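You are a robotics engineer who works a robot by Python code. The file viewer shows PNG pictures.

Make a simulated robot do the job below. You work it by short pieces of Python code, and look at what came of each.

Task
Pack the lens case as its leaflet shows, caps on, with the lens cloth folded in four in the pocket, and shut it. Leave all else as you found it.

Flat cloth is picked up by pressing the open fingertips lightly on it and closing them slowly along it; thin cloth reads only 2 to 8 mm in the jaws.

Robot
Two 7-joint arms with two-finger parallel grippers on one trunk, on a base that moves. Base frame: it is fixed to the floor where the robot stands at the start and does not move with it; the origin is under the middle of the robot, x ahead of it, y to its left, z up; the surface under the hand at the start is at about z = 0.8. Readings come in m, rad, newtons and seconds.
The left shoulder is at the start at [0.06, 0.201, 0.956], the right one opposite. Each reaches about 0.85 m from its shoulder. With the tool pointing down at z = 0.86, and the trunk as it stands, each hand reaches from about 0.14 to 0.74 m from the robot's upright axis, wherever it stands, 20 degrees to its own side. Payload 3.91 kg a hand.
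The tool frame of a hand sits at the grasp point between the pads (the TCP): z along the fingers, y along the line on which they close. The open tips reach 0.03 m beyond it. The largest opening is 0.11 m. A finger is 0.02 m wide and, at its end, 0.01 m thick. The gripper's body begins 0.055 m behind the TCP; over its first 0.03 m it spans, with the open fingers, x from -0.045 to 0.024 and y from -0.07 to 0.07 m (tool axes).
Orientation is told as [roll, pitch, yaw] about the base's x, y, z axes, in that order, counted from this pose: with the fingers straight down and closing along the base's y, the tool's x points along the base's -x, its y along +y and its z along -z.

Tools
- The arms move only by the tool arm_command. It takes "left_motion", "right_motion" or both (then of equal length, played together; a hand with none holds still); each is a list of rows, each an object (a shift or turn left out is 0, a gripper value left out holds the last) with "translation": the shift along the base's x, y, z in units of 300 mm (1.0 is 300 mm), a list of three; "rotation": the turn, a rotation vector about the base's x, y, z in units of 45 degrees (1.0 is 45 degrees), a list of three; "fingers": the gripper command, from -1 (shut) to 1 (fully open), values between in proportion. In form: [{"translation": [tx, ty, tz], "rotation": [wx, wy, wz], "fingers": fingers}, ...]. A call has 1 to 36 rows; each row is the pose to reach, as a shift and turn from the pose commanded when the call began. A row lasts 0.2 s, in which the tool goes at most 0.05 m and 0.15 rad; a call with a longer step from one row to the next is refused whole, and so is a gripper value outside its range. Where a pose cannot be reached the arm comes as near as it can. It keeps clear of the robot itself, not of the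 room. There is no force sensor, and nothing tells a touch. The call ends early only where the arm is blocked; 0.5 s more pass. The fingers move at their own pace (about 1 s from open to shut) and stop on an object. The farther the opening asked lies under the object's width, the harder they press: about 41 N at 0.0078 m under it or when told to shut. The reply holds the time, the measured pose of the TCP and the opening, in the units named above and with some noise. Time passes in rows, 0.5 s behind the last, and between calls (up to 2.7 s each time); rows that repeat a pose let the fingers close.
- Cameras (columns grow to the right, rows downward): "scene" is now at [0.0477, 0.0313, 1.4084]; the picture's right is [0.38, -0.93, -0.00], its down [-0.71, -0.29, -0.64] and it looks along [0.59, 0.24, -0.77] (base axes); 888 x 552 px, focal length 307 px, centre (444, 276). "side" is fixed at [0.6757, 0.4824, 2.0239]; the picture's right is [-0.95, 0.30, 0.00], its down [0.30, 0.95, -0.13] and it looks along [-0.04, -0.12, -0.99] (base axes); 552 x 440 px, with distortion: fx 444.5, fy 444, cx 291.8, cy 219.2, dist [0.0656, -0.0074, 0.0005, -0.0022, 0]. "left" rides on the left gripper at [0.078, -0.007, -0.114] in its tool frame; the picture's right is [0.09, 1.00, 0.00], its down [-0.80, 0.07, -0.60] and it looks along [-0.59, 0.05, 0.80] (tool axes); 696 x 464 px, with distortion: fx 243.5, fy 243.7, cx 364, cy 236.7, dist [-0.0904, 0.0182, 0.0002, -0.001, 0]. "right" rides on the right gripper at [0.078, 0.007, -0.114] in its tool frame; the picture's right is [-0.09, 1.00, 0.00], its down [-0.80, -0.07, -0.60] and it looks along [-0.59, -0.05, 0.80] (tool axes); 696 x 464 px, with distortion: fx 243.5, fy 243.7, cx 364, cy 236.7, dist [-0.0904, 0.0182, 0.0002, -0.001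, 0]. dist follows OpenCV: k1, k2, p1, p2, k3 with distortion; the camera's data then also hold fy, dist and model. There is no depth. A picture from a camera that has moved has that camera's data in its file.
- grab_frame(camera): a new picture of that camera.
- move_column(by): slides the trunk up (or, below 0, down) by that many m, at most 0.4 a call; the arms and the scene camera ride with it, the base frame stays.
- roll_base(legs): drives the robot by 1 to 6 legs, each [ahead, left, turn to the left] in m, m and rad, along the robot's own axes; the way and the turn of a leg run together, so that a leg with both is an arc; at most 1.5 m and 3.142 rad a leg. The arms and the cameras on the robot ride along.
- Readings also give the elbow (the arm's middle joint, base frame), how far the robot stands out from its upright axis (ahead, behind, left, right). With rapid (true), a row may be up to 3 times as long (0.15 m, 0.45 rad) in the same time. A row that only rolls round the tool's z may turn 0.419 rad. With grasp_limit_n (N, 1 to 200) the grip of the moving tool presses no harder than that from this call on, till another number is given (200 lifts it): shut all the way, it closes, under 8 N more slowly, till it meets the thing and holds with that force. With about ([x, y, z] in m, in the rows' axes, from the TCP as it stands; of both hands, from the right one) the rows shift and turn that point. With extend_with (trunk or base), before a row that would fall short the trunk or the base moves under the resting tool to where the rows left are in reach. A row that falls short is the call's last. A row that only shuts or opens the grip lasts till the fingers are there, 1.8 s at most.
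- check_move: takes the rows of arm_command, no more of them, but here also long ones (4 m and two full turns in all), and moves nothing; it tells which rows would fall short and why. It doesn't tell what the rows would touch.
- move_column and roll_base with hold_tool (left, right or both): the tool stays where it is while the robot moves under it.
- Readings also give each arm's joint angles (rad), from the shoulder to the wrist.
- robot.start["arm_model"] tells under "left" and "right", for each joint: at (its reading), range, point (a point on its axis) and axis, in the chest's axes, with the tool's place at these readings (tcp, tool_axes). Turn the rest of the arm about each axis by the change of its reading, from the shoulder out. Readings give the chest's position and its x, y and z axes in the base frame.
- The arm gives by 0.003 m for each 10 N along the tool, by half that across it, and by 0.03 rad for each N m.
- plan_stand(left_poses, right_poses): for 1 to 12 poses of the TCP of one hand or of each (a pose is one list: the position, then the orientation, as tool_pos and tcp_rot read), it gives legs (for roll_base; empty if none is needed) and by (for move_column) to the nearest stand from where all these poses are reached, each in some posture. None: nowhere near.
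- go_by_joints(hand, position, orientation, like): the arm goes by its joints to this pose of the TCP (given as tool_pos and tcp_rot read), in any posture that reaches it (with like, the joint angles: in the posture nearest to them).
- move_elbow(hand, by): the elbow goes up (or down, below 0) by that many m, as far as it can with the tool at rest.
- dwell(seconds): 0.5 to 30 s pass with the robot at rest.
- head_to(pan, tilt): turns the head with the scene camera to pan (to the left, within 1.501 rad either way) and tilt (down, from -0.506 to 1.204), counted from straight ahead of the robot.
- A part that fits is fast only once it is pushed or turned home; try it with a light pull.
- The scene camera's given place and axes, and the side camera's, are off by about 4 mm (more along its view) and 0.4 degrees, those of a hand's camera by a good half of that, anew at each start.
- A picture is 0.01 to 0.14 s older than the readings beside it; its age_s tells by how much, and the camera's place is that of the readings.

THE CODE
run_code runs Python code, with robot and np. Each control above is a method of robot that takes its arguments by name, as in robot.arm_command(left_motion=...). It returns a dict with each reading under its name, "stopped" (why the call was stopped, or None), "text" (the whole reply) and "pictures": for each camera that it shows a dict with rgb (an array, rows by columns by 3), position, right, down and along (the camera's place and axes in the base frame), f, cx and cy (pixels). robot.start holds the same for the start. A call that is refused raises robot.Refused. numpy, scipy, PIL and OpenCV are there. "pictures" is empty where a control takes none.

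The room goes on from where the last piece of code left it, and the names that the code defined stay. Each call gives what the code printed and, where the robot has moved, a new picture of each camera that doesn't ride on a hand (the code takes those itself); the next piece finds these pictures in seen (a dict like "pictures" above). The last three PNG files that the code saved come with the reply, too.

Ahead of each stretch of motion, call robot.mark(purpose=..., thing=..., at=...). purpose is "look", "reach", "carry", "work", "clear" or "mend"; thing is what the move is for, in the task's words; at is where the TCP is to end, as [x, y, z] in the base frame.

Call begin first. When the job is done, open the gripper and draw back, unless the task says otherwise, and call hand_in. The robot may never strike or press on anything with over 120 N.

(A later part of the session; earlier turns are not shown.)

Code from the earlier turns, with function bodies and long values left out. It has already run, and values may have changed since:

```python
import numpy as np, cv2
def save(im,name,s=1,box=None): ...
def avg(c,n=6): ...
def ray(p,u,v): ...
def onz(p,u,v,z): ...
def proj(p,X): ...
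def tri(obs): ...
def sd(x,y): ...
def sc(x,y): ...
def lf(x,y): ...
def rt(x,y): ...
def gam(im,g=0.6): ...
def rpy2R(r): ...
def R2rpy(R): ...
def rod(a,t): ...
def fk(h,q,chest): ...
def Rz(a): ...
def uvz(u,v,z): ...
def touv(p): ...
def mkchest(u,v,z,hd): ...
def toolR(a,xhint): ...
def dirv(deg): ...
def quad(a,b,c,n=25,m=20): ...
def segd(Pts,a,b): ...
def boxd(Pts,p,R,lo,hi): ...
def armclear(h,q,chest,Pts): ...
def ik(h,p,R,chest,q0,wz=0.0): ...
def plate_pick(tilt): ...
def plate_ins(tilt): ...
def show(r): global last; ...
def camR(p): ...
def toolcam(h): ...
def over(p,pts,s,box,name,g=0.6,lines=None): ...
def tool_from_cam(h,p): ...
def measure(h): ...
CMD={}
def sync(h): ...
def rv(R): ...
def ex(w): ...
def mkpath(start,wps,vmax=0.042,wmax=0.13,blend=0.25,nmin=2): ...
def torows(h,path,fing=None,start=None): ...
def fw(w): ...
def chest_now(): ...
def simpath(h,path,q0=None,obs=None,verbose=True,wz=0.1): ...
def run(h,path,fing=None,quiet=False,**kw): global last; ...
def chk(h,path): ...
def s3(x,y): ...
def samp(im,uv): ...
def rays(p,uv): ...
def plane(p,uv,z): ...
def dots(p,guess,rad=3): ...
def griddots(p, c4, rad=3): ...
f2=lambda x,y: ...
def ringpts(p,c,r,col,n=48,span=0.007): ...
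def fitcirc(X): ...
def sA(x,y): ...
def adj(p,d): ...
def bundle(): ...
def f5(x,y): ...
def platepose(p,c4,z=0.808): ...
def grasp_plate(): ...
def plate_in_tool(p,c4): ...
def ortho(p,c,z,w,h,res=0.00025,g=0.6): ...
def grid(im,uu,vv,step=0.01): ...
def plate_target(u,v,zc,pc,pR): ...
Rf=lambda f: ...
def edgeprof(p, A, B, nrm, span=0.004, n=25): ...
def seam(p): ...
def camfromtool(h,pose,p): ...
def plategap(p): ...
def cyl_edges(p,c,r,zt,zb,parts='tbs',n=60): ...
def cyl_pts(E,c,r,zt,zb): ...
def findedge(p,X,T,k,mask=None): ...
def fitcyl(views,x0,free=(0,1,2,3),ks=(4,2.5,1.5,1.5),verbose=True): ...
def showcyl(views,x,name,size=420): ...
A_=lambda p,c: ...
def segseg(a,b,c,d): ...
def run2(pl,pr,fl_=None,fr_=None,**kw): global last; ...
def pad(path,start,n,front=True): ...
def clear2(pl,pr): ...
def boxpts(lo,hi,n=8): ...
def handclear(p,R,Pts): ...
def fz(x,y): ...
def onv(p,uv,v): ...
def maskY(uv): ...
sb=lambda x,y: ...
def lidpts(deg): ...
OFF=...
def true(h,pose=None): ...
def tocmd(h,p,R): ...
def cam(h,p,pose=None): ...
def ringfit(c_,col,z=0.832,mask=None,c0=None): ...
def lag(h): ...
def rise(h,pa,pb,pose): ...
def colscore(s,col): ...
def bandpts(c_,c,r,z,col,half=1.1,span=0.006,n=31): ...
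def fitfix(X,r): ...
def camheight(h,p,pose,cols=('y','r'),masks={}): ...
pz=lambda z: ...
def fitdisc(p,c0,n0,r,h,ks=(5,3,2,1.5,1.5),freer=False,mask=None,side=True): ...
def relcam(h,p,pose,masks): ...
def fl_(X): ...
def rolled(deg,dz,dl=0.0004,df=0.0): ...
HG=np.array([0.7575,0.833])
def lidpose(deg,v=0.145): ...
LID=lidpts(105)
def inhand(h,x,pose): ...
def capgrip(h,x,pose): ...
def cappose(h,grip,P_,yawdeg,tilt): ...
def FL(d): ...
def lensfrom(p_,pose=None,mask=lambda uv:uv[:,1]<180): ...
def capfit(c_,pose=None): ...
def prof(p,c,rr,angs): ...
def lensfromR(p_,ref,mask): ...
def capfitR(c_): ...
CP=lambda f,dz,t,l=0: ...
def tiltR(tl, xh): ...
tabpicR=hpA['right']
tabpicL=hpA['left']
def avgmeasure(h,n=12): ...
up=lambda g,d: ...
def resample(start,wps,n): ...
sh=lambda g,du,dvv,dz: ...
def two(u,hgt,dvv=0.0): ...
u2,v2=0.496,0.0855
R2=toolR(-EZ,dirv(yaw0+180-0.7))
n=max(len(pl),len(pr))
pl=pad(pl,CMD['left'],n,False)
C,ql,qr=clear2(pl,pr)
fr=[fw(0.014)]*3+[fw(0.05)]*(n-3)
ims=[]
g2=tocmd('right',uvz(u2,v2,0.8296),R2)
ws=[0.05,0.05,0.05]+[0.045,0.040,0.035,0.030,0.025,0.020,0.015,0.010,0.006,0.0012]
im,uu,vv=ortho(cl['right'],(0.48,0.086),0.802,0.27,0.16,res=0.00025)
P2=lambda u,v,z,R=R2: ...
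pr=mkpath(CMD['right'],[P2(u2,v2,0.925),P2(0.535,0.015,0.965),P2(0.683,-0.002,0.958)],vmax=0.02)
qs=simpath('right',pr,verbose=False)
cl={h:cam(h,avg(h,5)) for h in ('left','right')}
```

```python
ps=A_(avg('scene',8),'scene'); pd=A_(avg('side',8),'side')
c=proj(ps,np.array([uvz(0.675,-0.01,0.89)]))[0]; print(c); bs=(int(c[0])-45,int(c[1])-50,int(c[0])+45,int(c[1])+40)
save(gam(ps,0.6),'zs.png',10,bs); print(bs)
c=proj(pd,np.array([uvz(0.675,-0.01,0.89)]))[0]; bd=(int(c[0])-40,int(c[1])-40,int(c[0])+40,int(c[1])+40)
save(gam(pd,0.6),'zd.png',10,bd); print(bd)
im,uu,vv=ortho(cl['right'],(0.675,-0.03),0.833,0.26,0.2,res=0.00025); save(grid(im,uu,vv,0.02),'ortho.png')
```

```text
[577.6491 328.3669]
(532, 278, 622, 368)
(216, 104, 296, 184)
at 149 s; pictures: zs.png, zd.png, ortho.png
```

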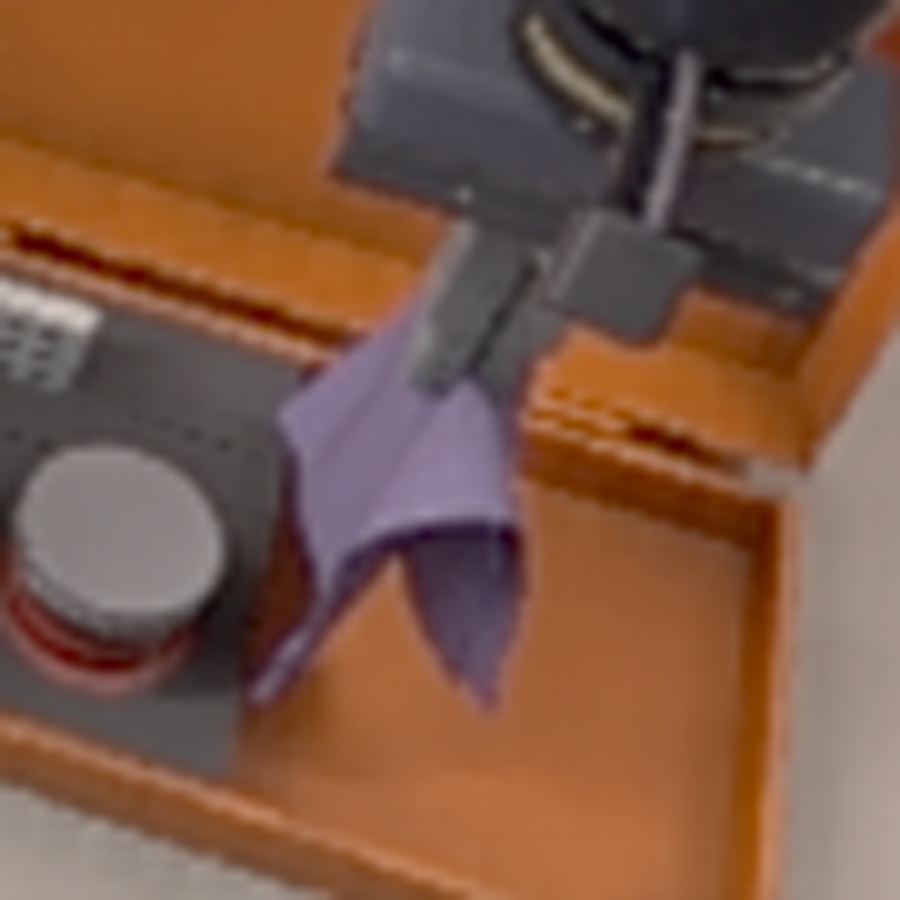

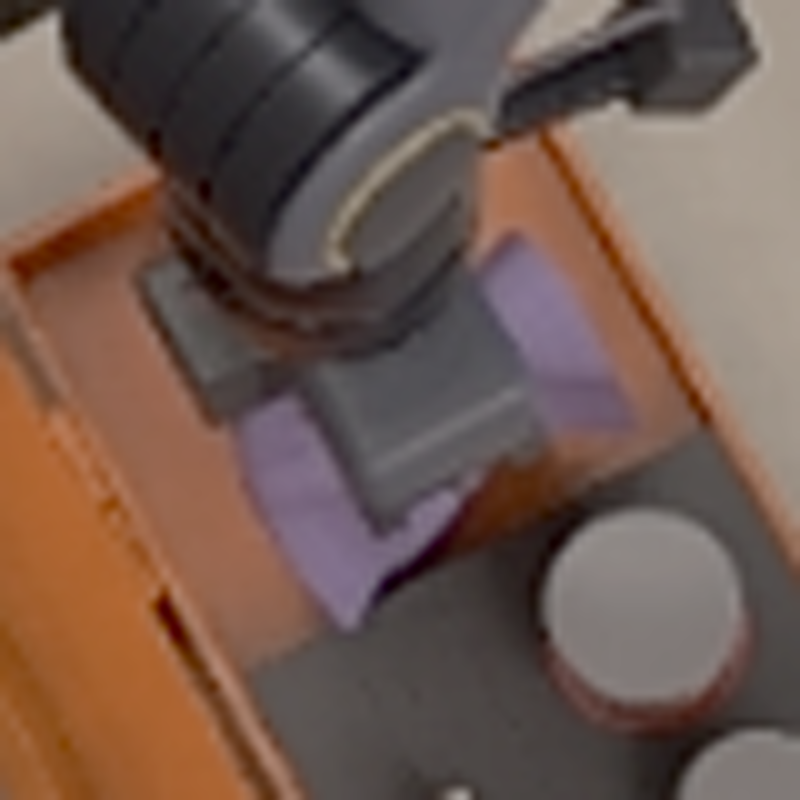

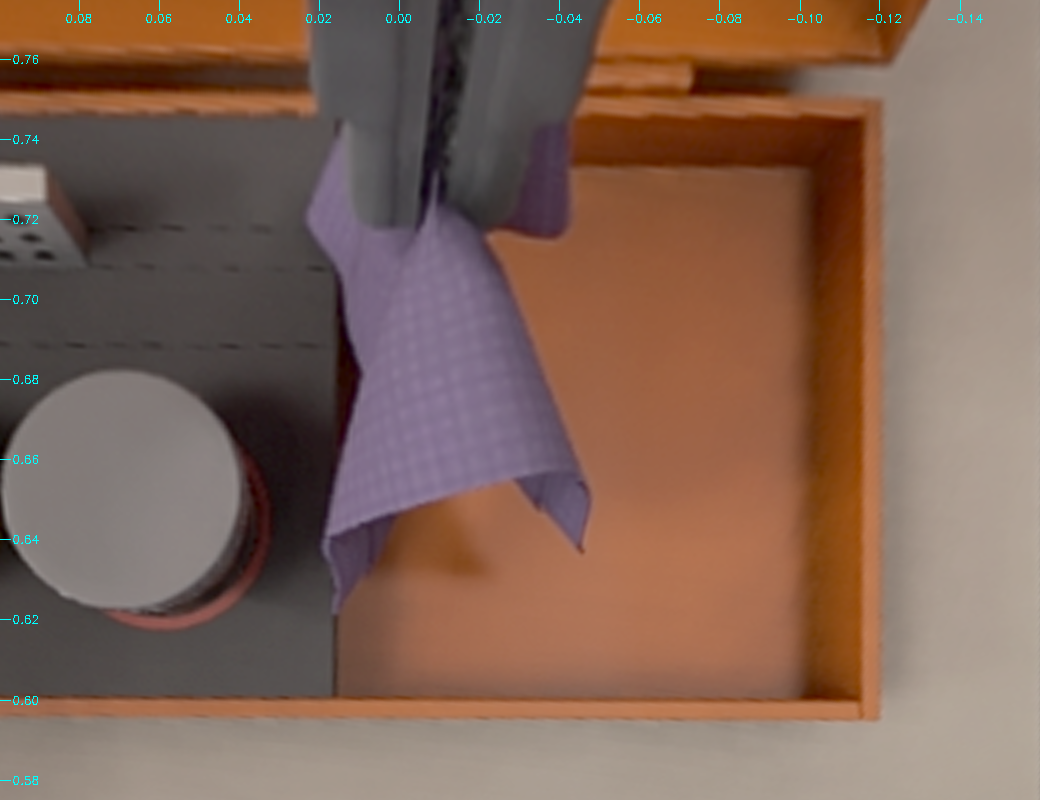

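```python
pr_=cl['right']
for name,obs in dict(NL=[(pr_,376.3,85.1),(pd,278.8,146.1)],NLs=[(pr_,376.3,85.1),(ps,557.1,348.1)],NRs=[(pr_,310.4,112.1),(ps,580.6,348.8)],FL=[(pr_,390.1,188.4),(pd,250.6,166.4)],FLs=[(pr_,390.1,188.4),(ps,559.6,318.8)],
   FR=[(pr_,331,190),(pd,239.4,146)],topR=[(pr_,316,134.5),(pd,267.3,127.3)]).items():
    X,e=tri(obs); print(name,np.round(touv(X),4),e)
print(np.round(touv(true('right')[0]),4))
```

```text
NL [0.6218 0.0143 0.8556] [array([-1. ,  2.3]), array([0.7, 0. ])]
NLs [0.6225 0.0195 0.8465] [array([5. , 1.7]), array([1.4, 1.1])]
NRs [ 0.6331 -0.0341  0.8659] [array([ 5.3, -0.3]), array([1.7, 0.5])]
FL [0.716  0.0226 0.8439] [array([-0.2,  0.1]), array([0.1, 0. ])]
FLs [0.7231 0.0263 0.8363] [array([3. , 2.7]), array([0.7, 1.4])]
FR [ 0.7148 -0.0415  0.8386] [array([-2.,  1.]), array([0.6, 0.7])]
topR [ 0.6346 -0.0217  0.937 ] [array([ 1.2, -0.7]), array([-0.2, -0.2])]
[ 0.683 -0.002  0.958]
at 149 s; pictures: none, as the robot has not moved
```

```python
OFF['right']=(np.array([0.0015,0.0,0.0023]),np.array([-0.001,0.0,-0.001]))
T2=lambda v,zt,u=0.6835: P2(u,v,zt+0.03)
pts=[(-0.014,0.932),(-0.040,0.936),(-0.070,0.937),(-0.100,0.936),(-0.128,0.934),(-0.150,0.928),(-0.163,0.917),(-0.165,0.904),(-0.157,0.894),(-0.144,0.888),(-0.130,0.882),(-0.116,0.875),(-0.102,0.868),(-0.088,0.861),(-0.074,0.854),(-0.061,0.847),(-0.049,0.840),(-0.039,0.832),(-0.032,0.824),(-0.028,0.818)]
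pr=[T2(v,z) for v,z in pts]
qs=simpath('right',pr,verbose=False); print(np.round([armclear('right',q,chest_now(),LID).min() for q in qs],3)); print(np.round(qs[7],2),np.round(qs[-1],2))
robot.mark(purpose='carry',thing='lens cloth',at=[float(x) for x in pr[-1][0]])
r=run('right',pr)
cl={h:cam(h,avg(h,5)) for h in ('left','right')}
save(np.hstack([gam(cl['left'],0.7),gam(cl['right'],0.7)]),'hands.png',1.2)
im,uu,vv=ortho(cl['right'],(0.675,-0.04),0.809,0.22,0.2,res=0.00025); save(grid(im,uu,vv,0.02),'ortho.png')
```

```text
[0.076 0.077 0.078 0.077 0.076 0.074 0.074 0.071 0.066 0.064 0.063 0.061 0.059 0.06  0.064 0.066 0.065 0.065 0.065 0.065]
[ 0.01  0.92 -0.29  1.31 -0.15  0.88 -0.08] [-0.2   1.18 -0.3   1.3  -0.11  0.71  0.16]
t 153.8 stopped None w 0.0029 q [-0.183, 1.173, -0.276, 1.292, -0.145, 0.716, 0.187] chest z 1.145
  cmd [0.6735 0.1112 0.8457] meas-cmd mm [3.1 0.  1.1] read-cmd [ 2.4 -0.1  1.9] rot [ 0.    -0.004  0.003] leaf [0.352 0.277 0.294]
at 154 s; pictures: scene, side, hands.png, ortho.png
```

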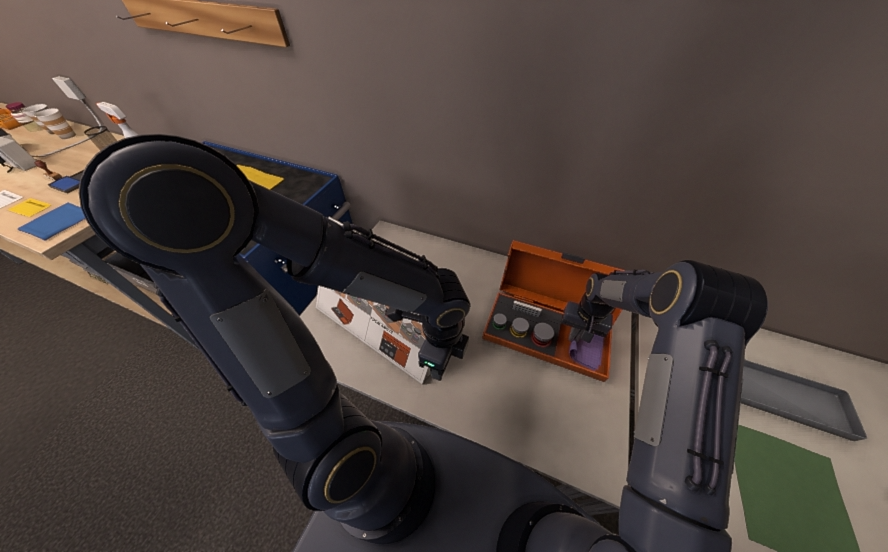

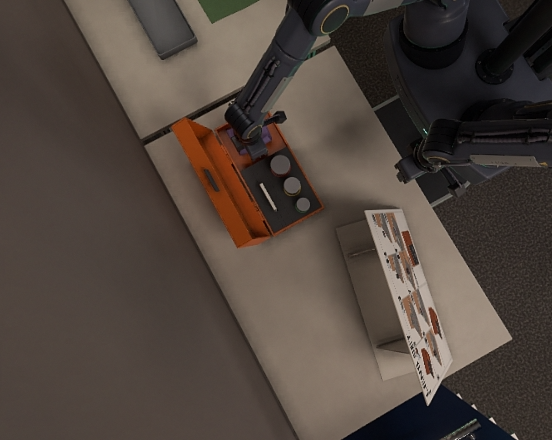

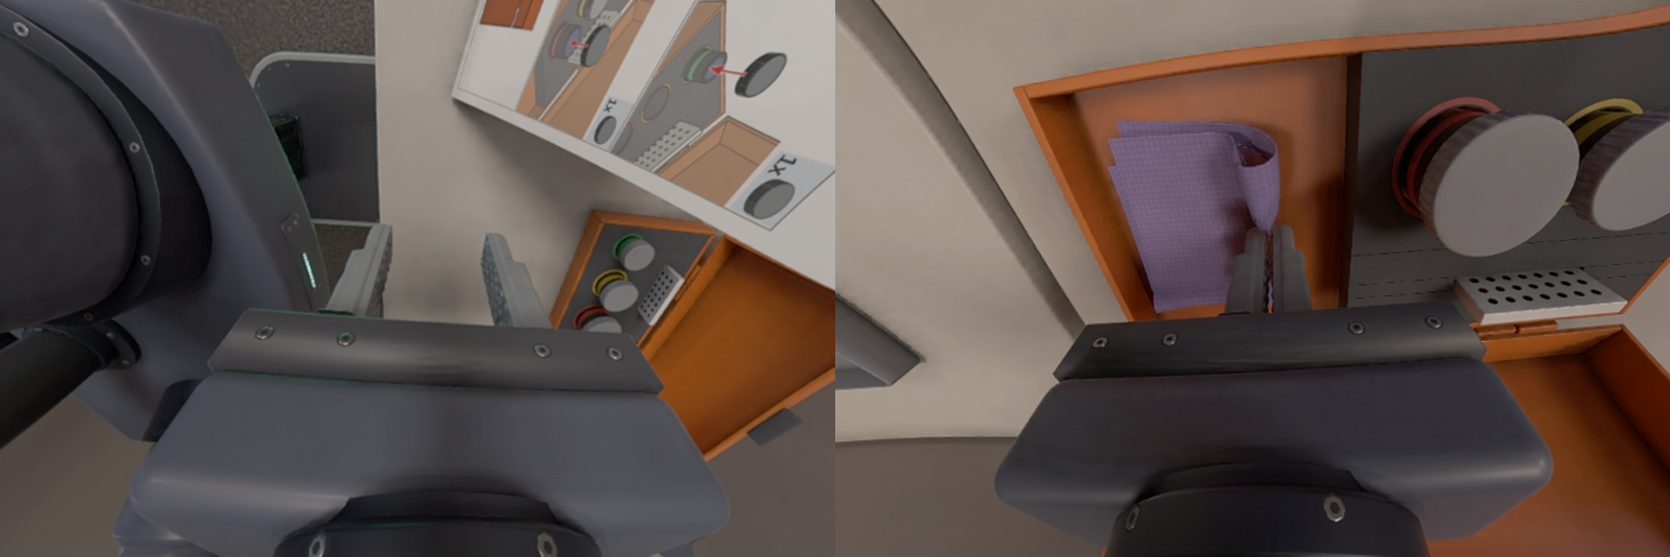

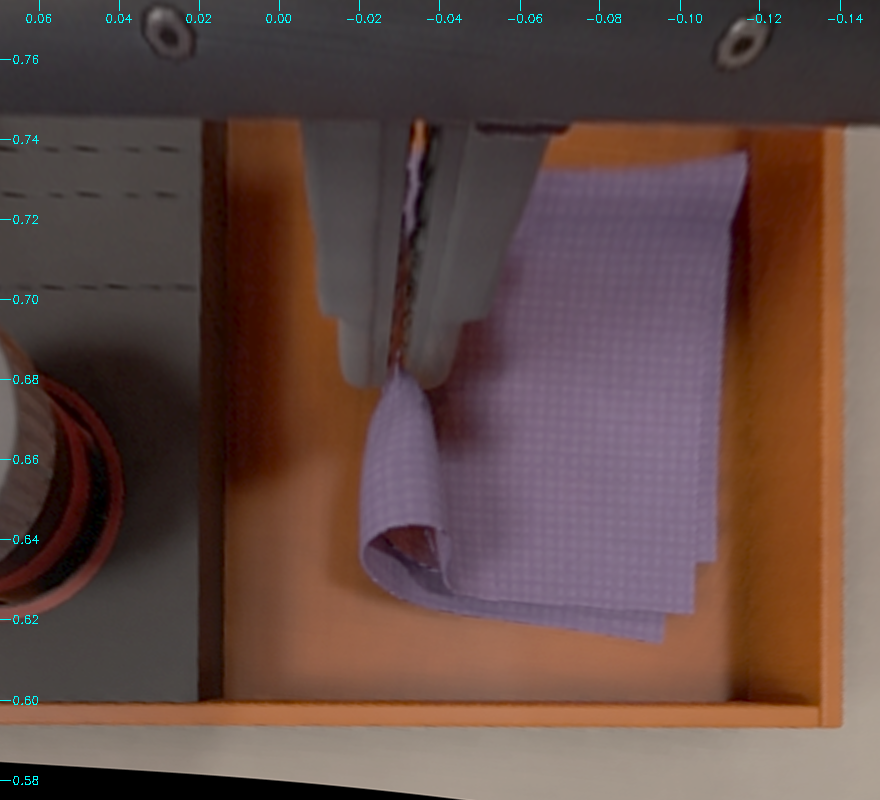

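```python
seq=[(-0.026,0.815,0.0012),(-0.026,0.815,0.012),(-0.020,0.8145,0.012),(-0.012,0.8145,0.012),(-0.007,0.816,0.012),(-0.005,0.824,0.012),(-0.003,0.838,0.012),(0.000,0.860,0.012),(0.002,0.890,0.012),(0.004,0.920,0.012),(0.005,0.935,0.012)]
pr=[T2(v,z) for v,z,w in seq]
robot.mark(purpose='clear',thing='lens cloth',at=[float(x) for x in pr[-1][0]])
r=run('right',pr,[fw(w) for v,z,w in seq])
cl={h:cam(h,avg(h,5)) for h in ('left','right')}
save(np.hstack([gam(cl['left'],0.7),gam(cl['right'],0.7)]),'hands.png',1.2)
im,uu,vv=ortho(cl['right'],(0.675,-0.04),0.809,0.22,0.2,res=0.00025); save(grid(im,uu,vv,0.02),'ortho.png')
ps=A_(avg('scene',8),'scene'); save(gam(ps,0.6),'zs.png',8,(530,300,630,390))
```

```text
t 161.1 stopped None w 0.0116 q [-0.326, 0.972, -0.283, 1.309, -0.14, 0.937, 0.253] chest z 1.145
  cmd [0.6668 0.1435 0.9627] meas-cmd mm [0.9 2.1 3. ] read-cmd [0.7 2.4 2. ] rot [-0.    -0.004 -0.002] leaf [0.387 0.266 0.243]
at 161 s; pictures: scene, side, hands.png, ortho.png, zs.png
```

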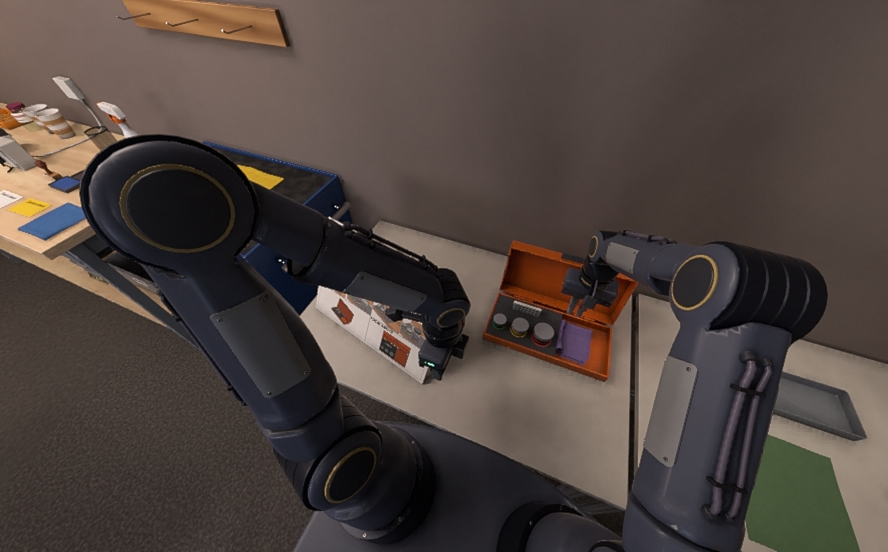

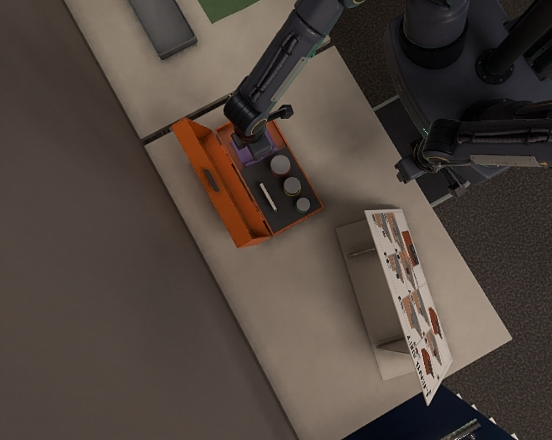

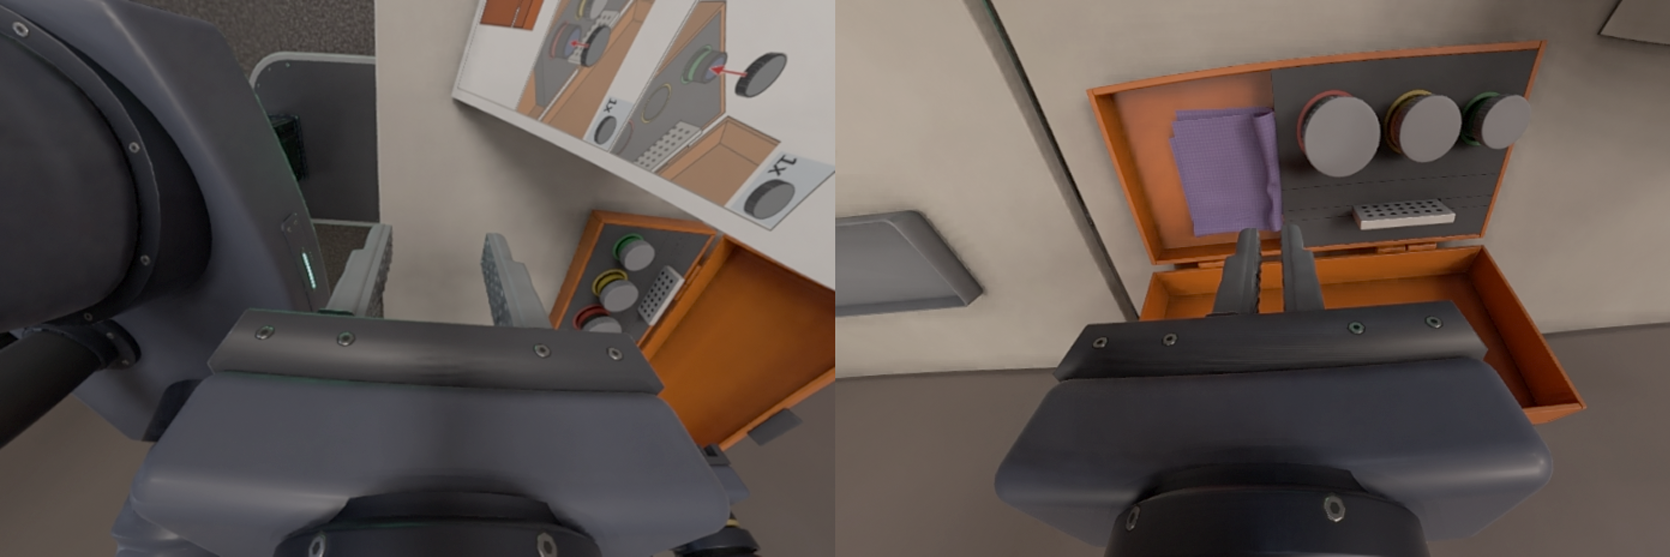

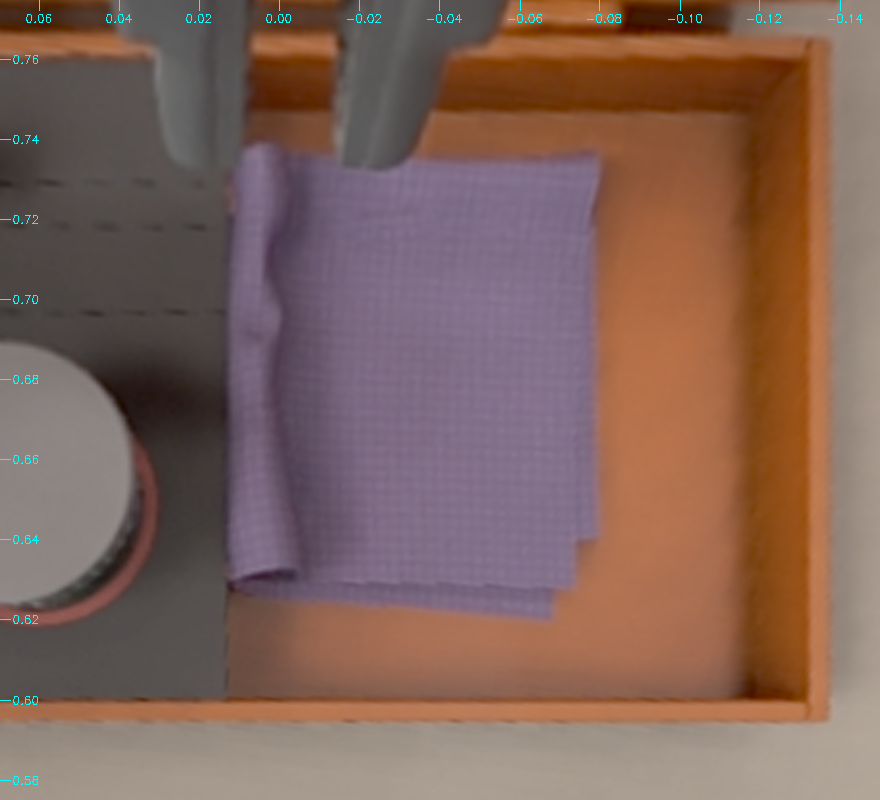

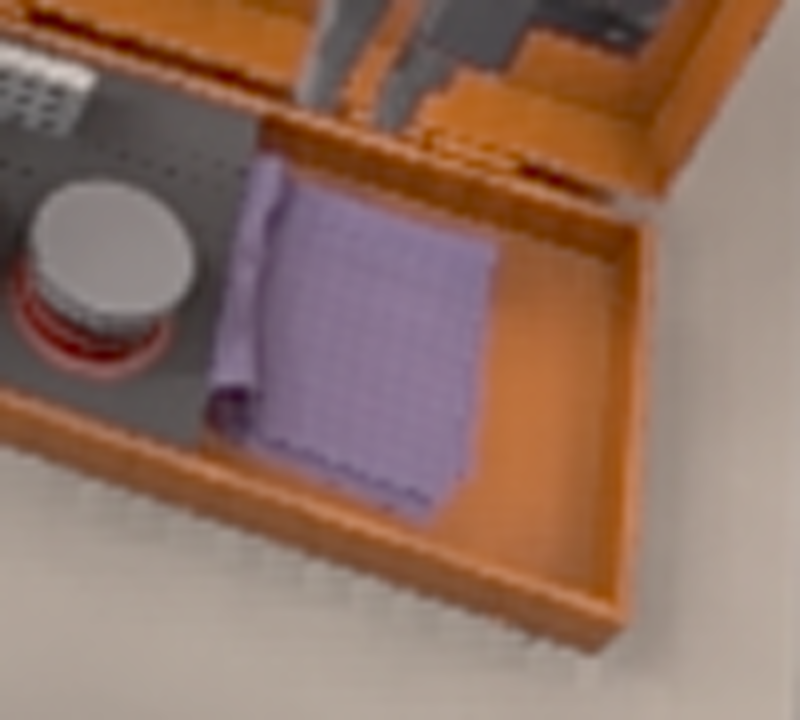

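```python
OFF['right']=(np.array([0.0018,0.0005,0.0019]),np.array([-0.001,-0.002,0.0]))
pr=mkpath(CMD['right'],[T2(-0.040,0.86,0.679),T2(-0.040,0.813,0.679)],vmax=0.035)+[T2(-0.040,0.809,0.679),T2(-0.040,0.8072,0.679)]
robot.mark(purpose='mend',thing='lens cloth',at=[float(x) for x in pr[-1][0]])
r=run('right',pr)
print('lag',np.round(lag('right')*1000,1))
cl={h:cam(h,avg(h,5)) for h in ('right',)}
save(gam(cl['right'],0.6),'zr.png',4,(180,60,480,280))
```

```text
t 163.2 stopped None w 0.0116 q [-0.157, 1.175, -0.276, 1.311, -0.148, 0.688, 0.171] chest z 1.1451
  cmd [0.6712 0.098  0.8353] meas-cmd mm [1.5 0.5 2.9] read-cmd [ 1.  -0.1  2.7] rot [ 0.001 -0.003 -0.003] leaf [0.356 0.286 0.304]
lag [-0.6 -0.3  0.9]
at 163 s; pictures: scene, side, zr.png
```

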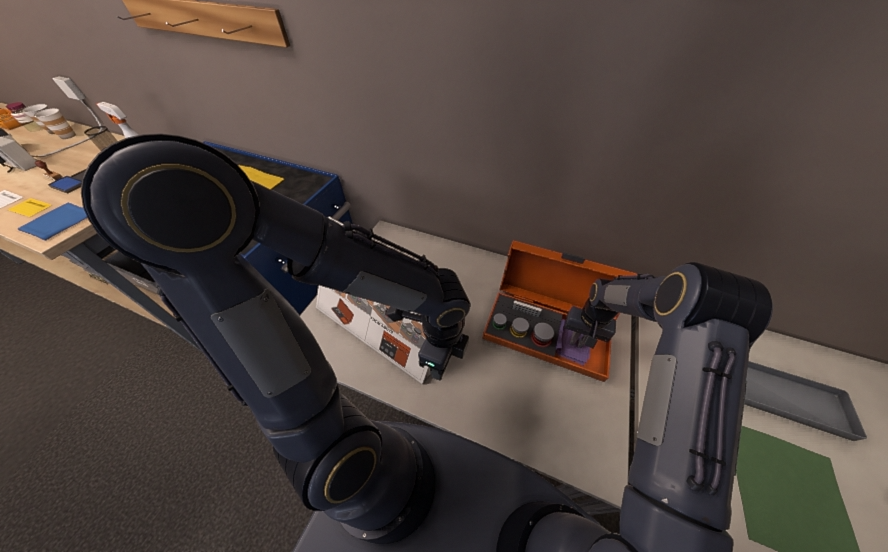

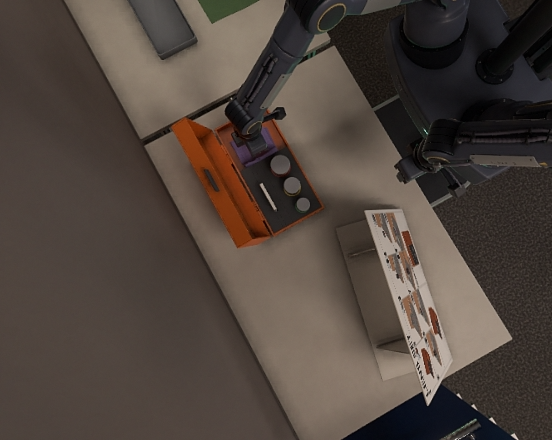

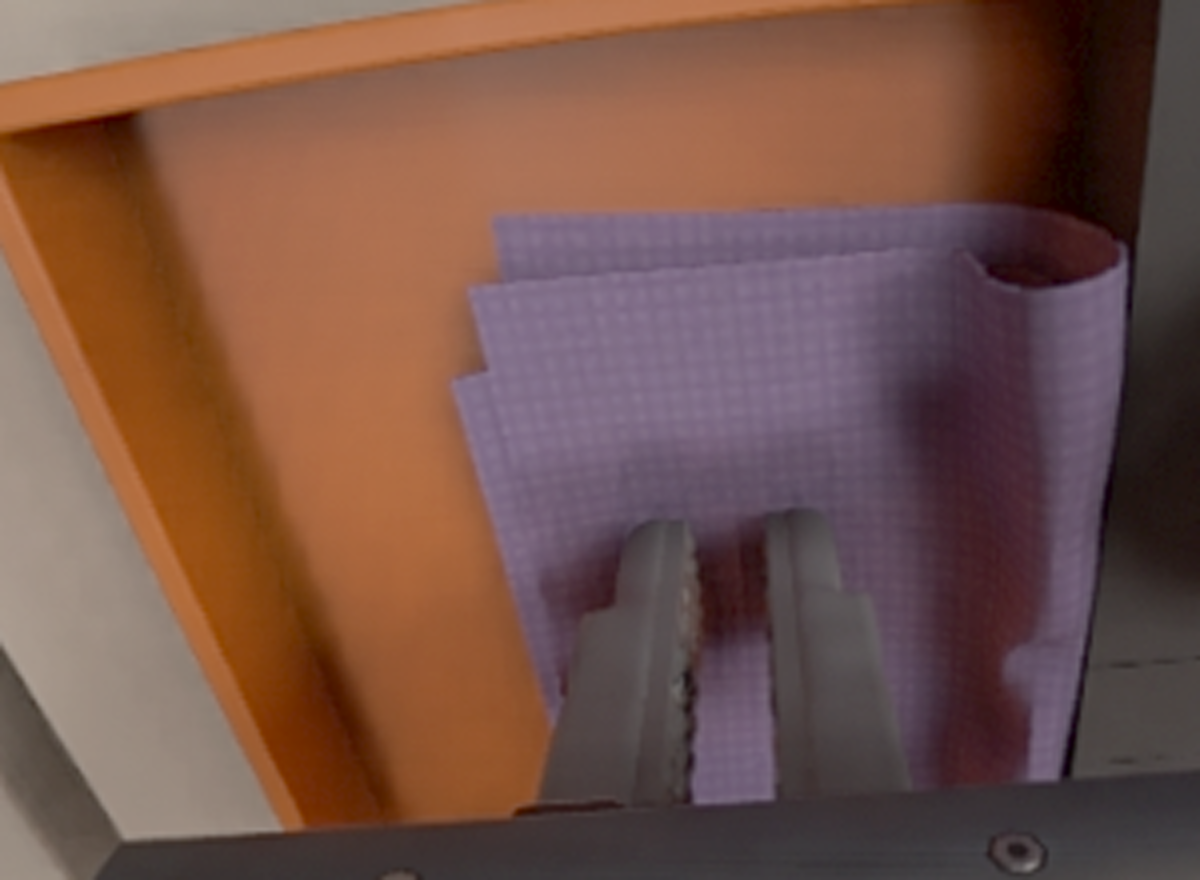

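```python
pnow=cl['right']
px=np.array([[494,216],[468,290],[453,382]])/4+[180,60]-0.375
prevuv=np.array([[0.6205,-0.068],[0.628,-0.074],[0.640,-0.0795]])
campos=uvz(0.683-0.078+0.0,0.005+0.007,0.965+0.114)
for z in (0.803,0.805,0.807,0.809):
    a=np.array([touv(x)[:2] for x in plane(pnow,px,z)])
    c=touv(campos); b=c[:2]+(prevuv-c[:2])*(c[2]-z)/(c[2]-0.809)
    print(z,np.round((a-b)*1000,1).tolist())
```

```text
0.803 [[0.6, 1.6], [2.6, 1.5], [3.6, 1.4]]
0.805 [[0.5, 1.5], [2.3, 1.5], [3.3, 1.3]]
0.807 [[0.3, 1.4], [2.1, 1.4], [2.9, 1.3]]
0.809 [[0.1, 1.3], [1.9, 1.3], [2.6, 1.3]]
at 163 s; pictures: none, as the robot has not moved
```

```python
pr=[T2(v,0.8056,0.678) for v in (-0.040,-0.044,-0.051,-0.058,-0.064,-0.068)]
robot.mark(purpose='mend',thing='lens cloth',at=[float(x) for x in pr[-1][0]])
r=run('right',pr)
print('lag',np.round(lag('right')*1000,1))
cl={h:cam(h,avg(h,5)) for h in ('right',)}
save(gam(cl['right'],0.6),'zr.png',4,(220,60,520,280))
im,uu,vv=ortho(cl['right'],(0.675,-0.04),0.808,0.22,0.2,res=0.00025); save(grid(im,uu,vv,0.02),'ortho.png')
```

```text
t 164.7 stopped None w 0.0115 q [-0.103, 1.152, -0.272, 1.318, -0.157, 0.682, 0.12] chest z 1.1443
  cmd [0.6759 0.0704 0.8337] meas-cmd mm [2.5 2.4 2.8] read-cmd [1.4 1.7 4.8] rot [ 0.001 -0.005 -0.001] leaf [0.371 0.311 0.33 ]
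lag [0.1 1.6 1.9]
at 165 s; pictures: scene, side, zr.png, ortho.png
```

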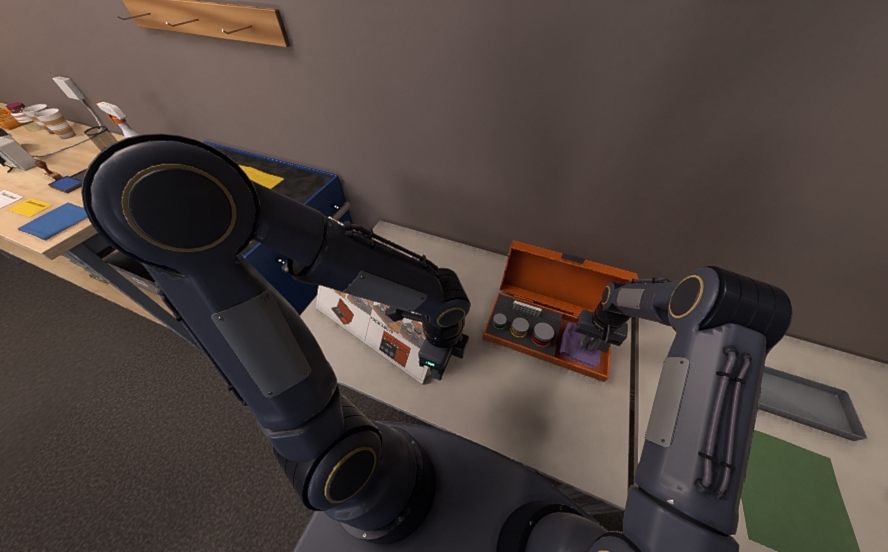

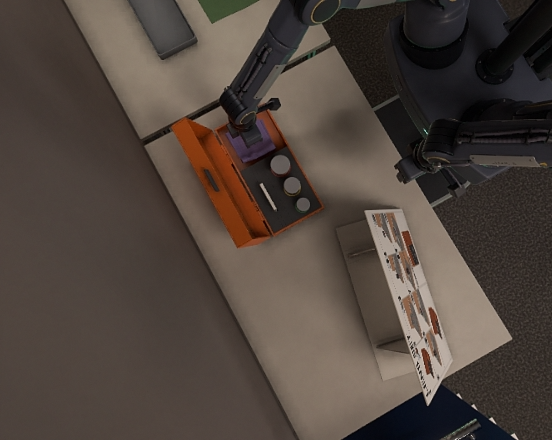

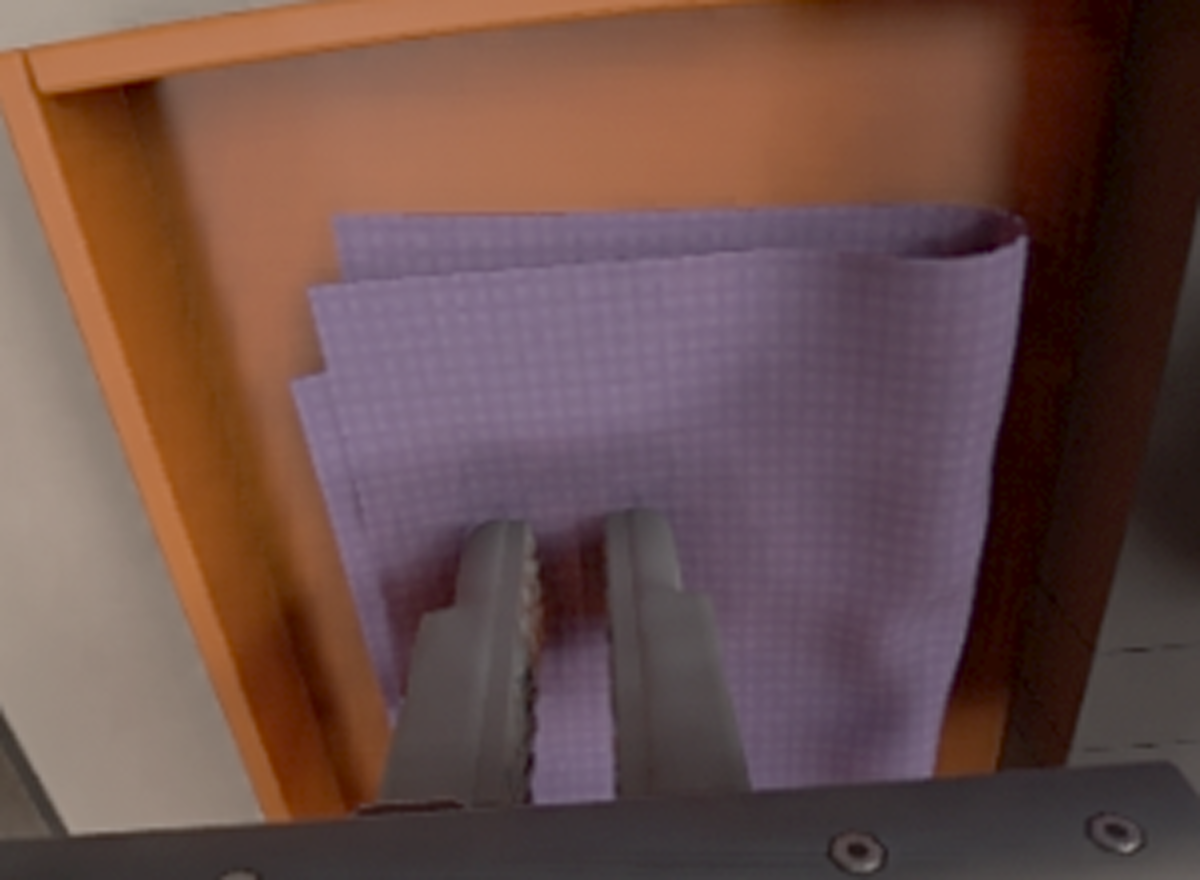

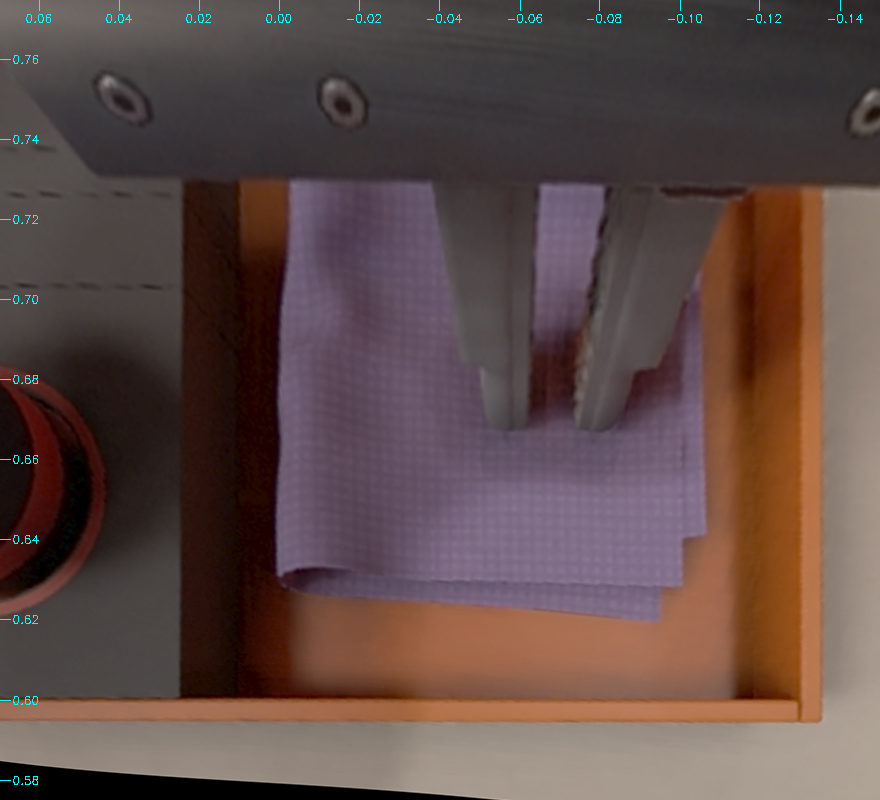

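```python
pL=cam('left',avg('left',6)); pd=A_(avg('side',8),'side'); ps=A_(avg('scene',8),'scene')
save(gam(tabpicR,0.5),'t1.png',7,(10,215,160,335))
save(gam(pL,0.5),'t2.png',10,(600,320,690,390))
save(gam(pd,0.6),'t3.png',12,(180,150,240,210))
print(HG)
```

```text
[0.7575 0.833 ]
at 165 s; pictures: t1.png, t2.png, t3.png
```

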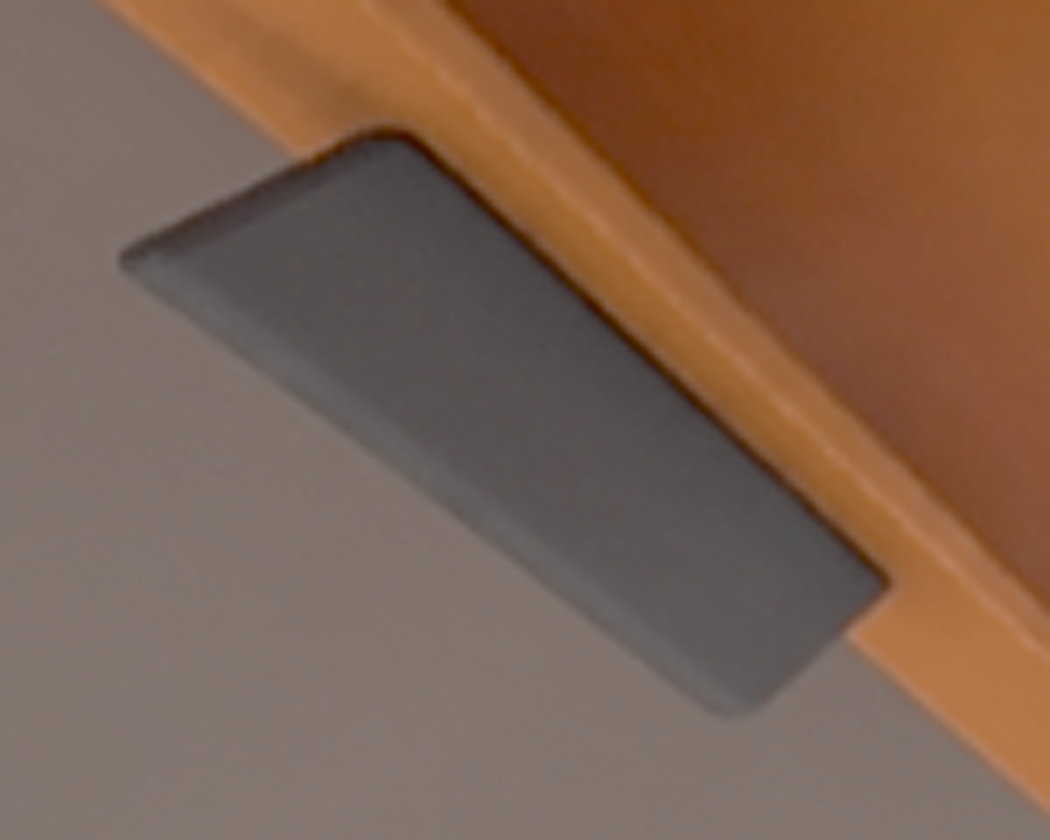

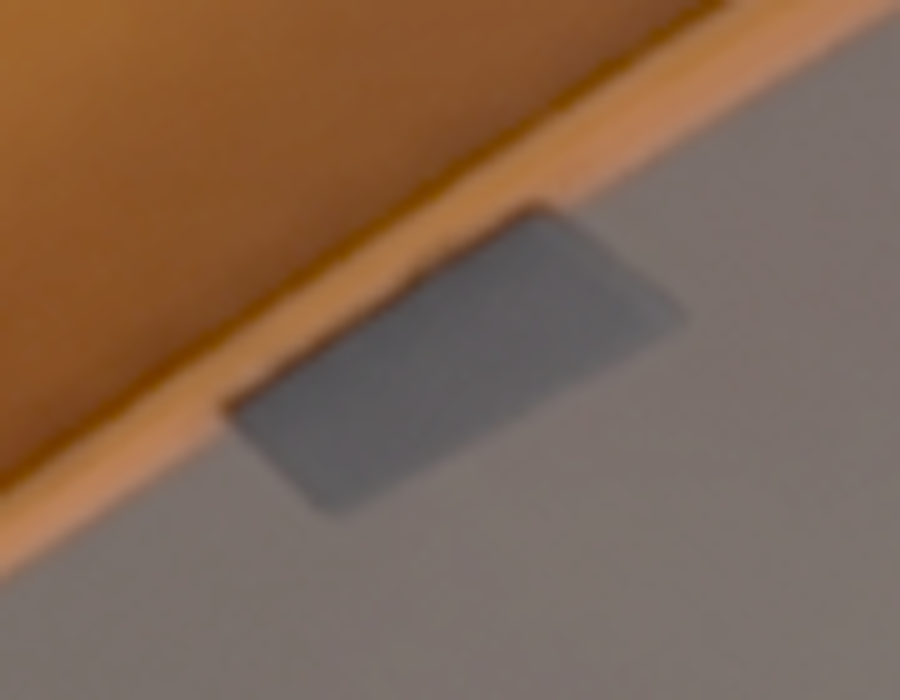

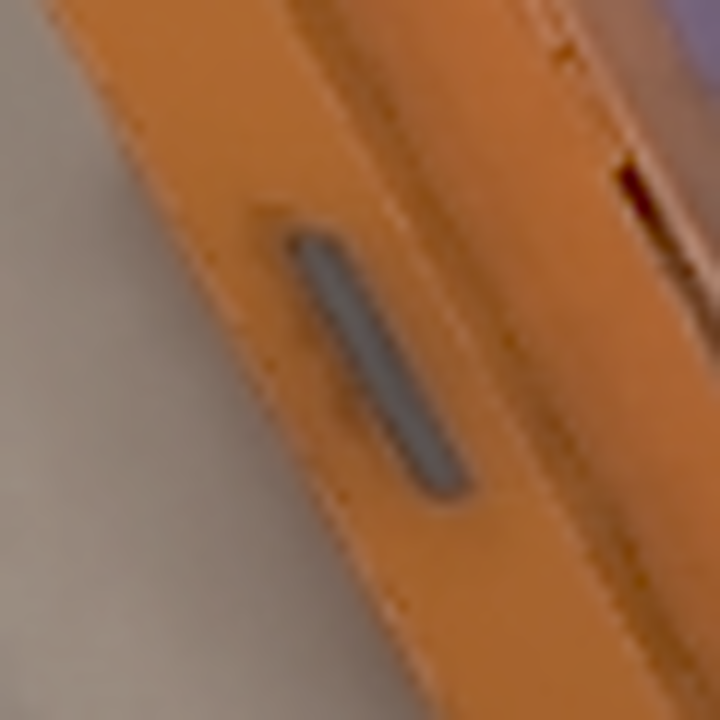

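```python
t1=lambda x,y:(tabpicR,10+x/7-0.43,215+y/7-0.43); t2=lambda x,y:(pL,600+x/10-0.45,320+y/10-0.45); t3=lambda x,y:(pd,180+x/12-0.46,150+y/12-0.46)
a=np.radians(105); dL=np.array([-np.cos(a),np.sin(a)]); nL=np.array([np.sin(a),np.cos(a)])
for name,obs in dict(base_r=[t1(398,128),t2(222,408)],out_r=[t1(122,266),t2(335,522)],base_l=[t1(892,585),t2(535,203)],out_l=[t1(738,722),t2(690,320)]).items():
    X,e=tri(obs); q=touv(X); w=np.array([q[0],q[2]])-HG; print(name,np.round(q,4),'s,t',round(w@dL,4),round(w@nL,4),e)
for name,o in dict(r=t3(305,228),l=t3(452,500)).items():
    q=touv(plane(pd,np.array([[o[1],o[2]]]),0.997)[0]); w=np.array([q[0],q[2]])-HG; print(name,np.round(q,4),round(w@dL,4),round(w@nL,4))
def lidXY(deg,s,t,v):
    a=np.radians(deg); c=HG+s*np.array([-np.cos(a),np.sin(a)])+t*np.array([np.sin(a),np.cos(a)]); return uvz(c[0],v,c[1])
print(np.round(touv(true('right')[0]),4))
```

```text
base_r [0.8129 0.017  0.9838] s,t 0.16 0.0145 [array([-0.2,  0.1]), array([-0.1, -0.1])]
out_r [0.8164 0.0168 1.0006] s,t 0.1771 0.0135 [array([-0.1,  0.1]), array([-0., -0.])]
base_l [0.8135 0.0753 0.9835] s,t 0.1599 0.0151 [array([-0.4,  0.4]), array([-0.3, -0.2])]
out_l [0.8182 0.0755 0.9996] s,t 0.1766 0.0156 [array([-0.7,  0.7]), array([-0.5, -0.3])]
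r [0.8178 0.0154 0.997 ] 0.174 0.0158
l [0.8183 0.0772 0.997 ] 0.1741 0.0163
[ 0.678  -0.068   0.8356]
at 165 s; pictures: none, as the robot has not moved
```

```python
ims=[]
for p in (tabpicL,tabpicR,pL,pd):
    im,uu,vv=ortho(p,(0.755,0.046),0.8335,0.38,0.05,res=0.00025,g=0.5); ims.append(grid(im,uu,vv,0.01))
save(np.vstack(ims),'hinge.png')
for p in (tabpicL,tabpicR,pL,pd): print(np.round(touv(np.array(p['position'])),3))
```

```text
[0.675 0.283 1.172]
[ 0.632 -0.026  1.087]
[0.393 0.337 1.141]
[0.759 0.334 2.024]
at 165 s; pictures: hinge.png
```

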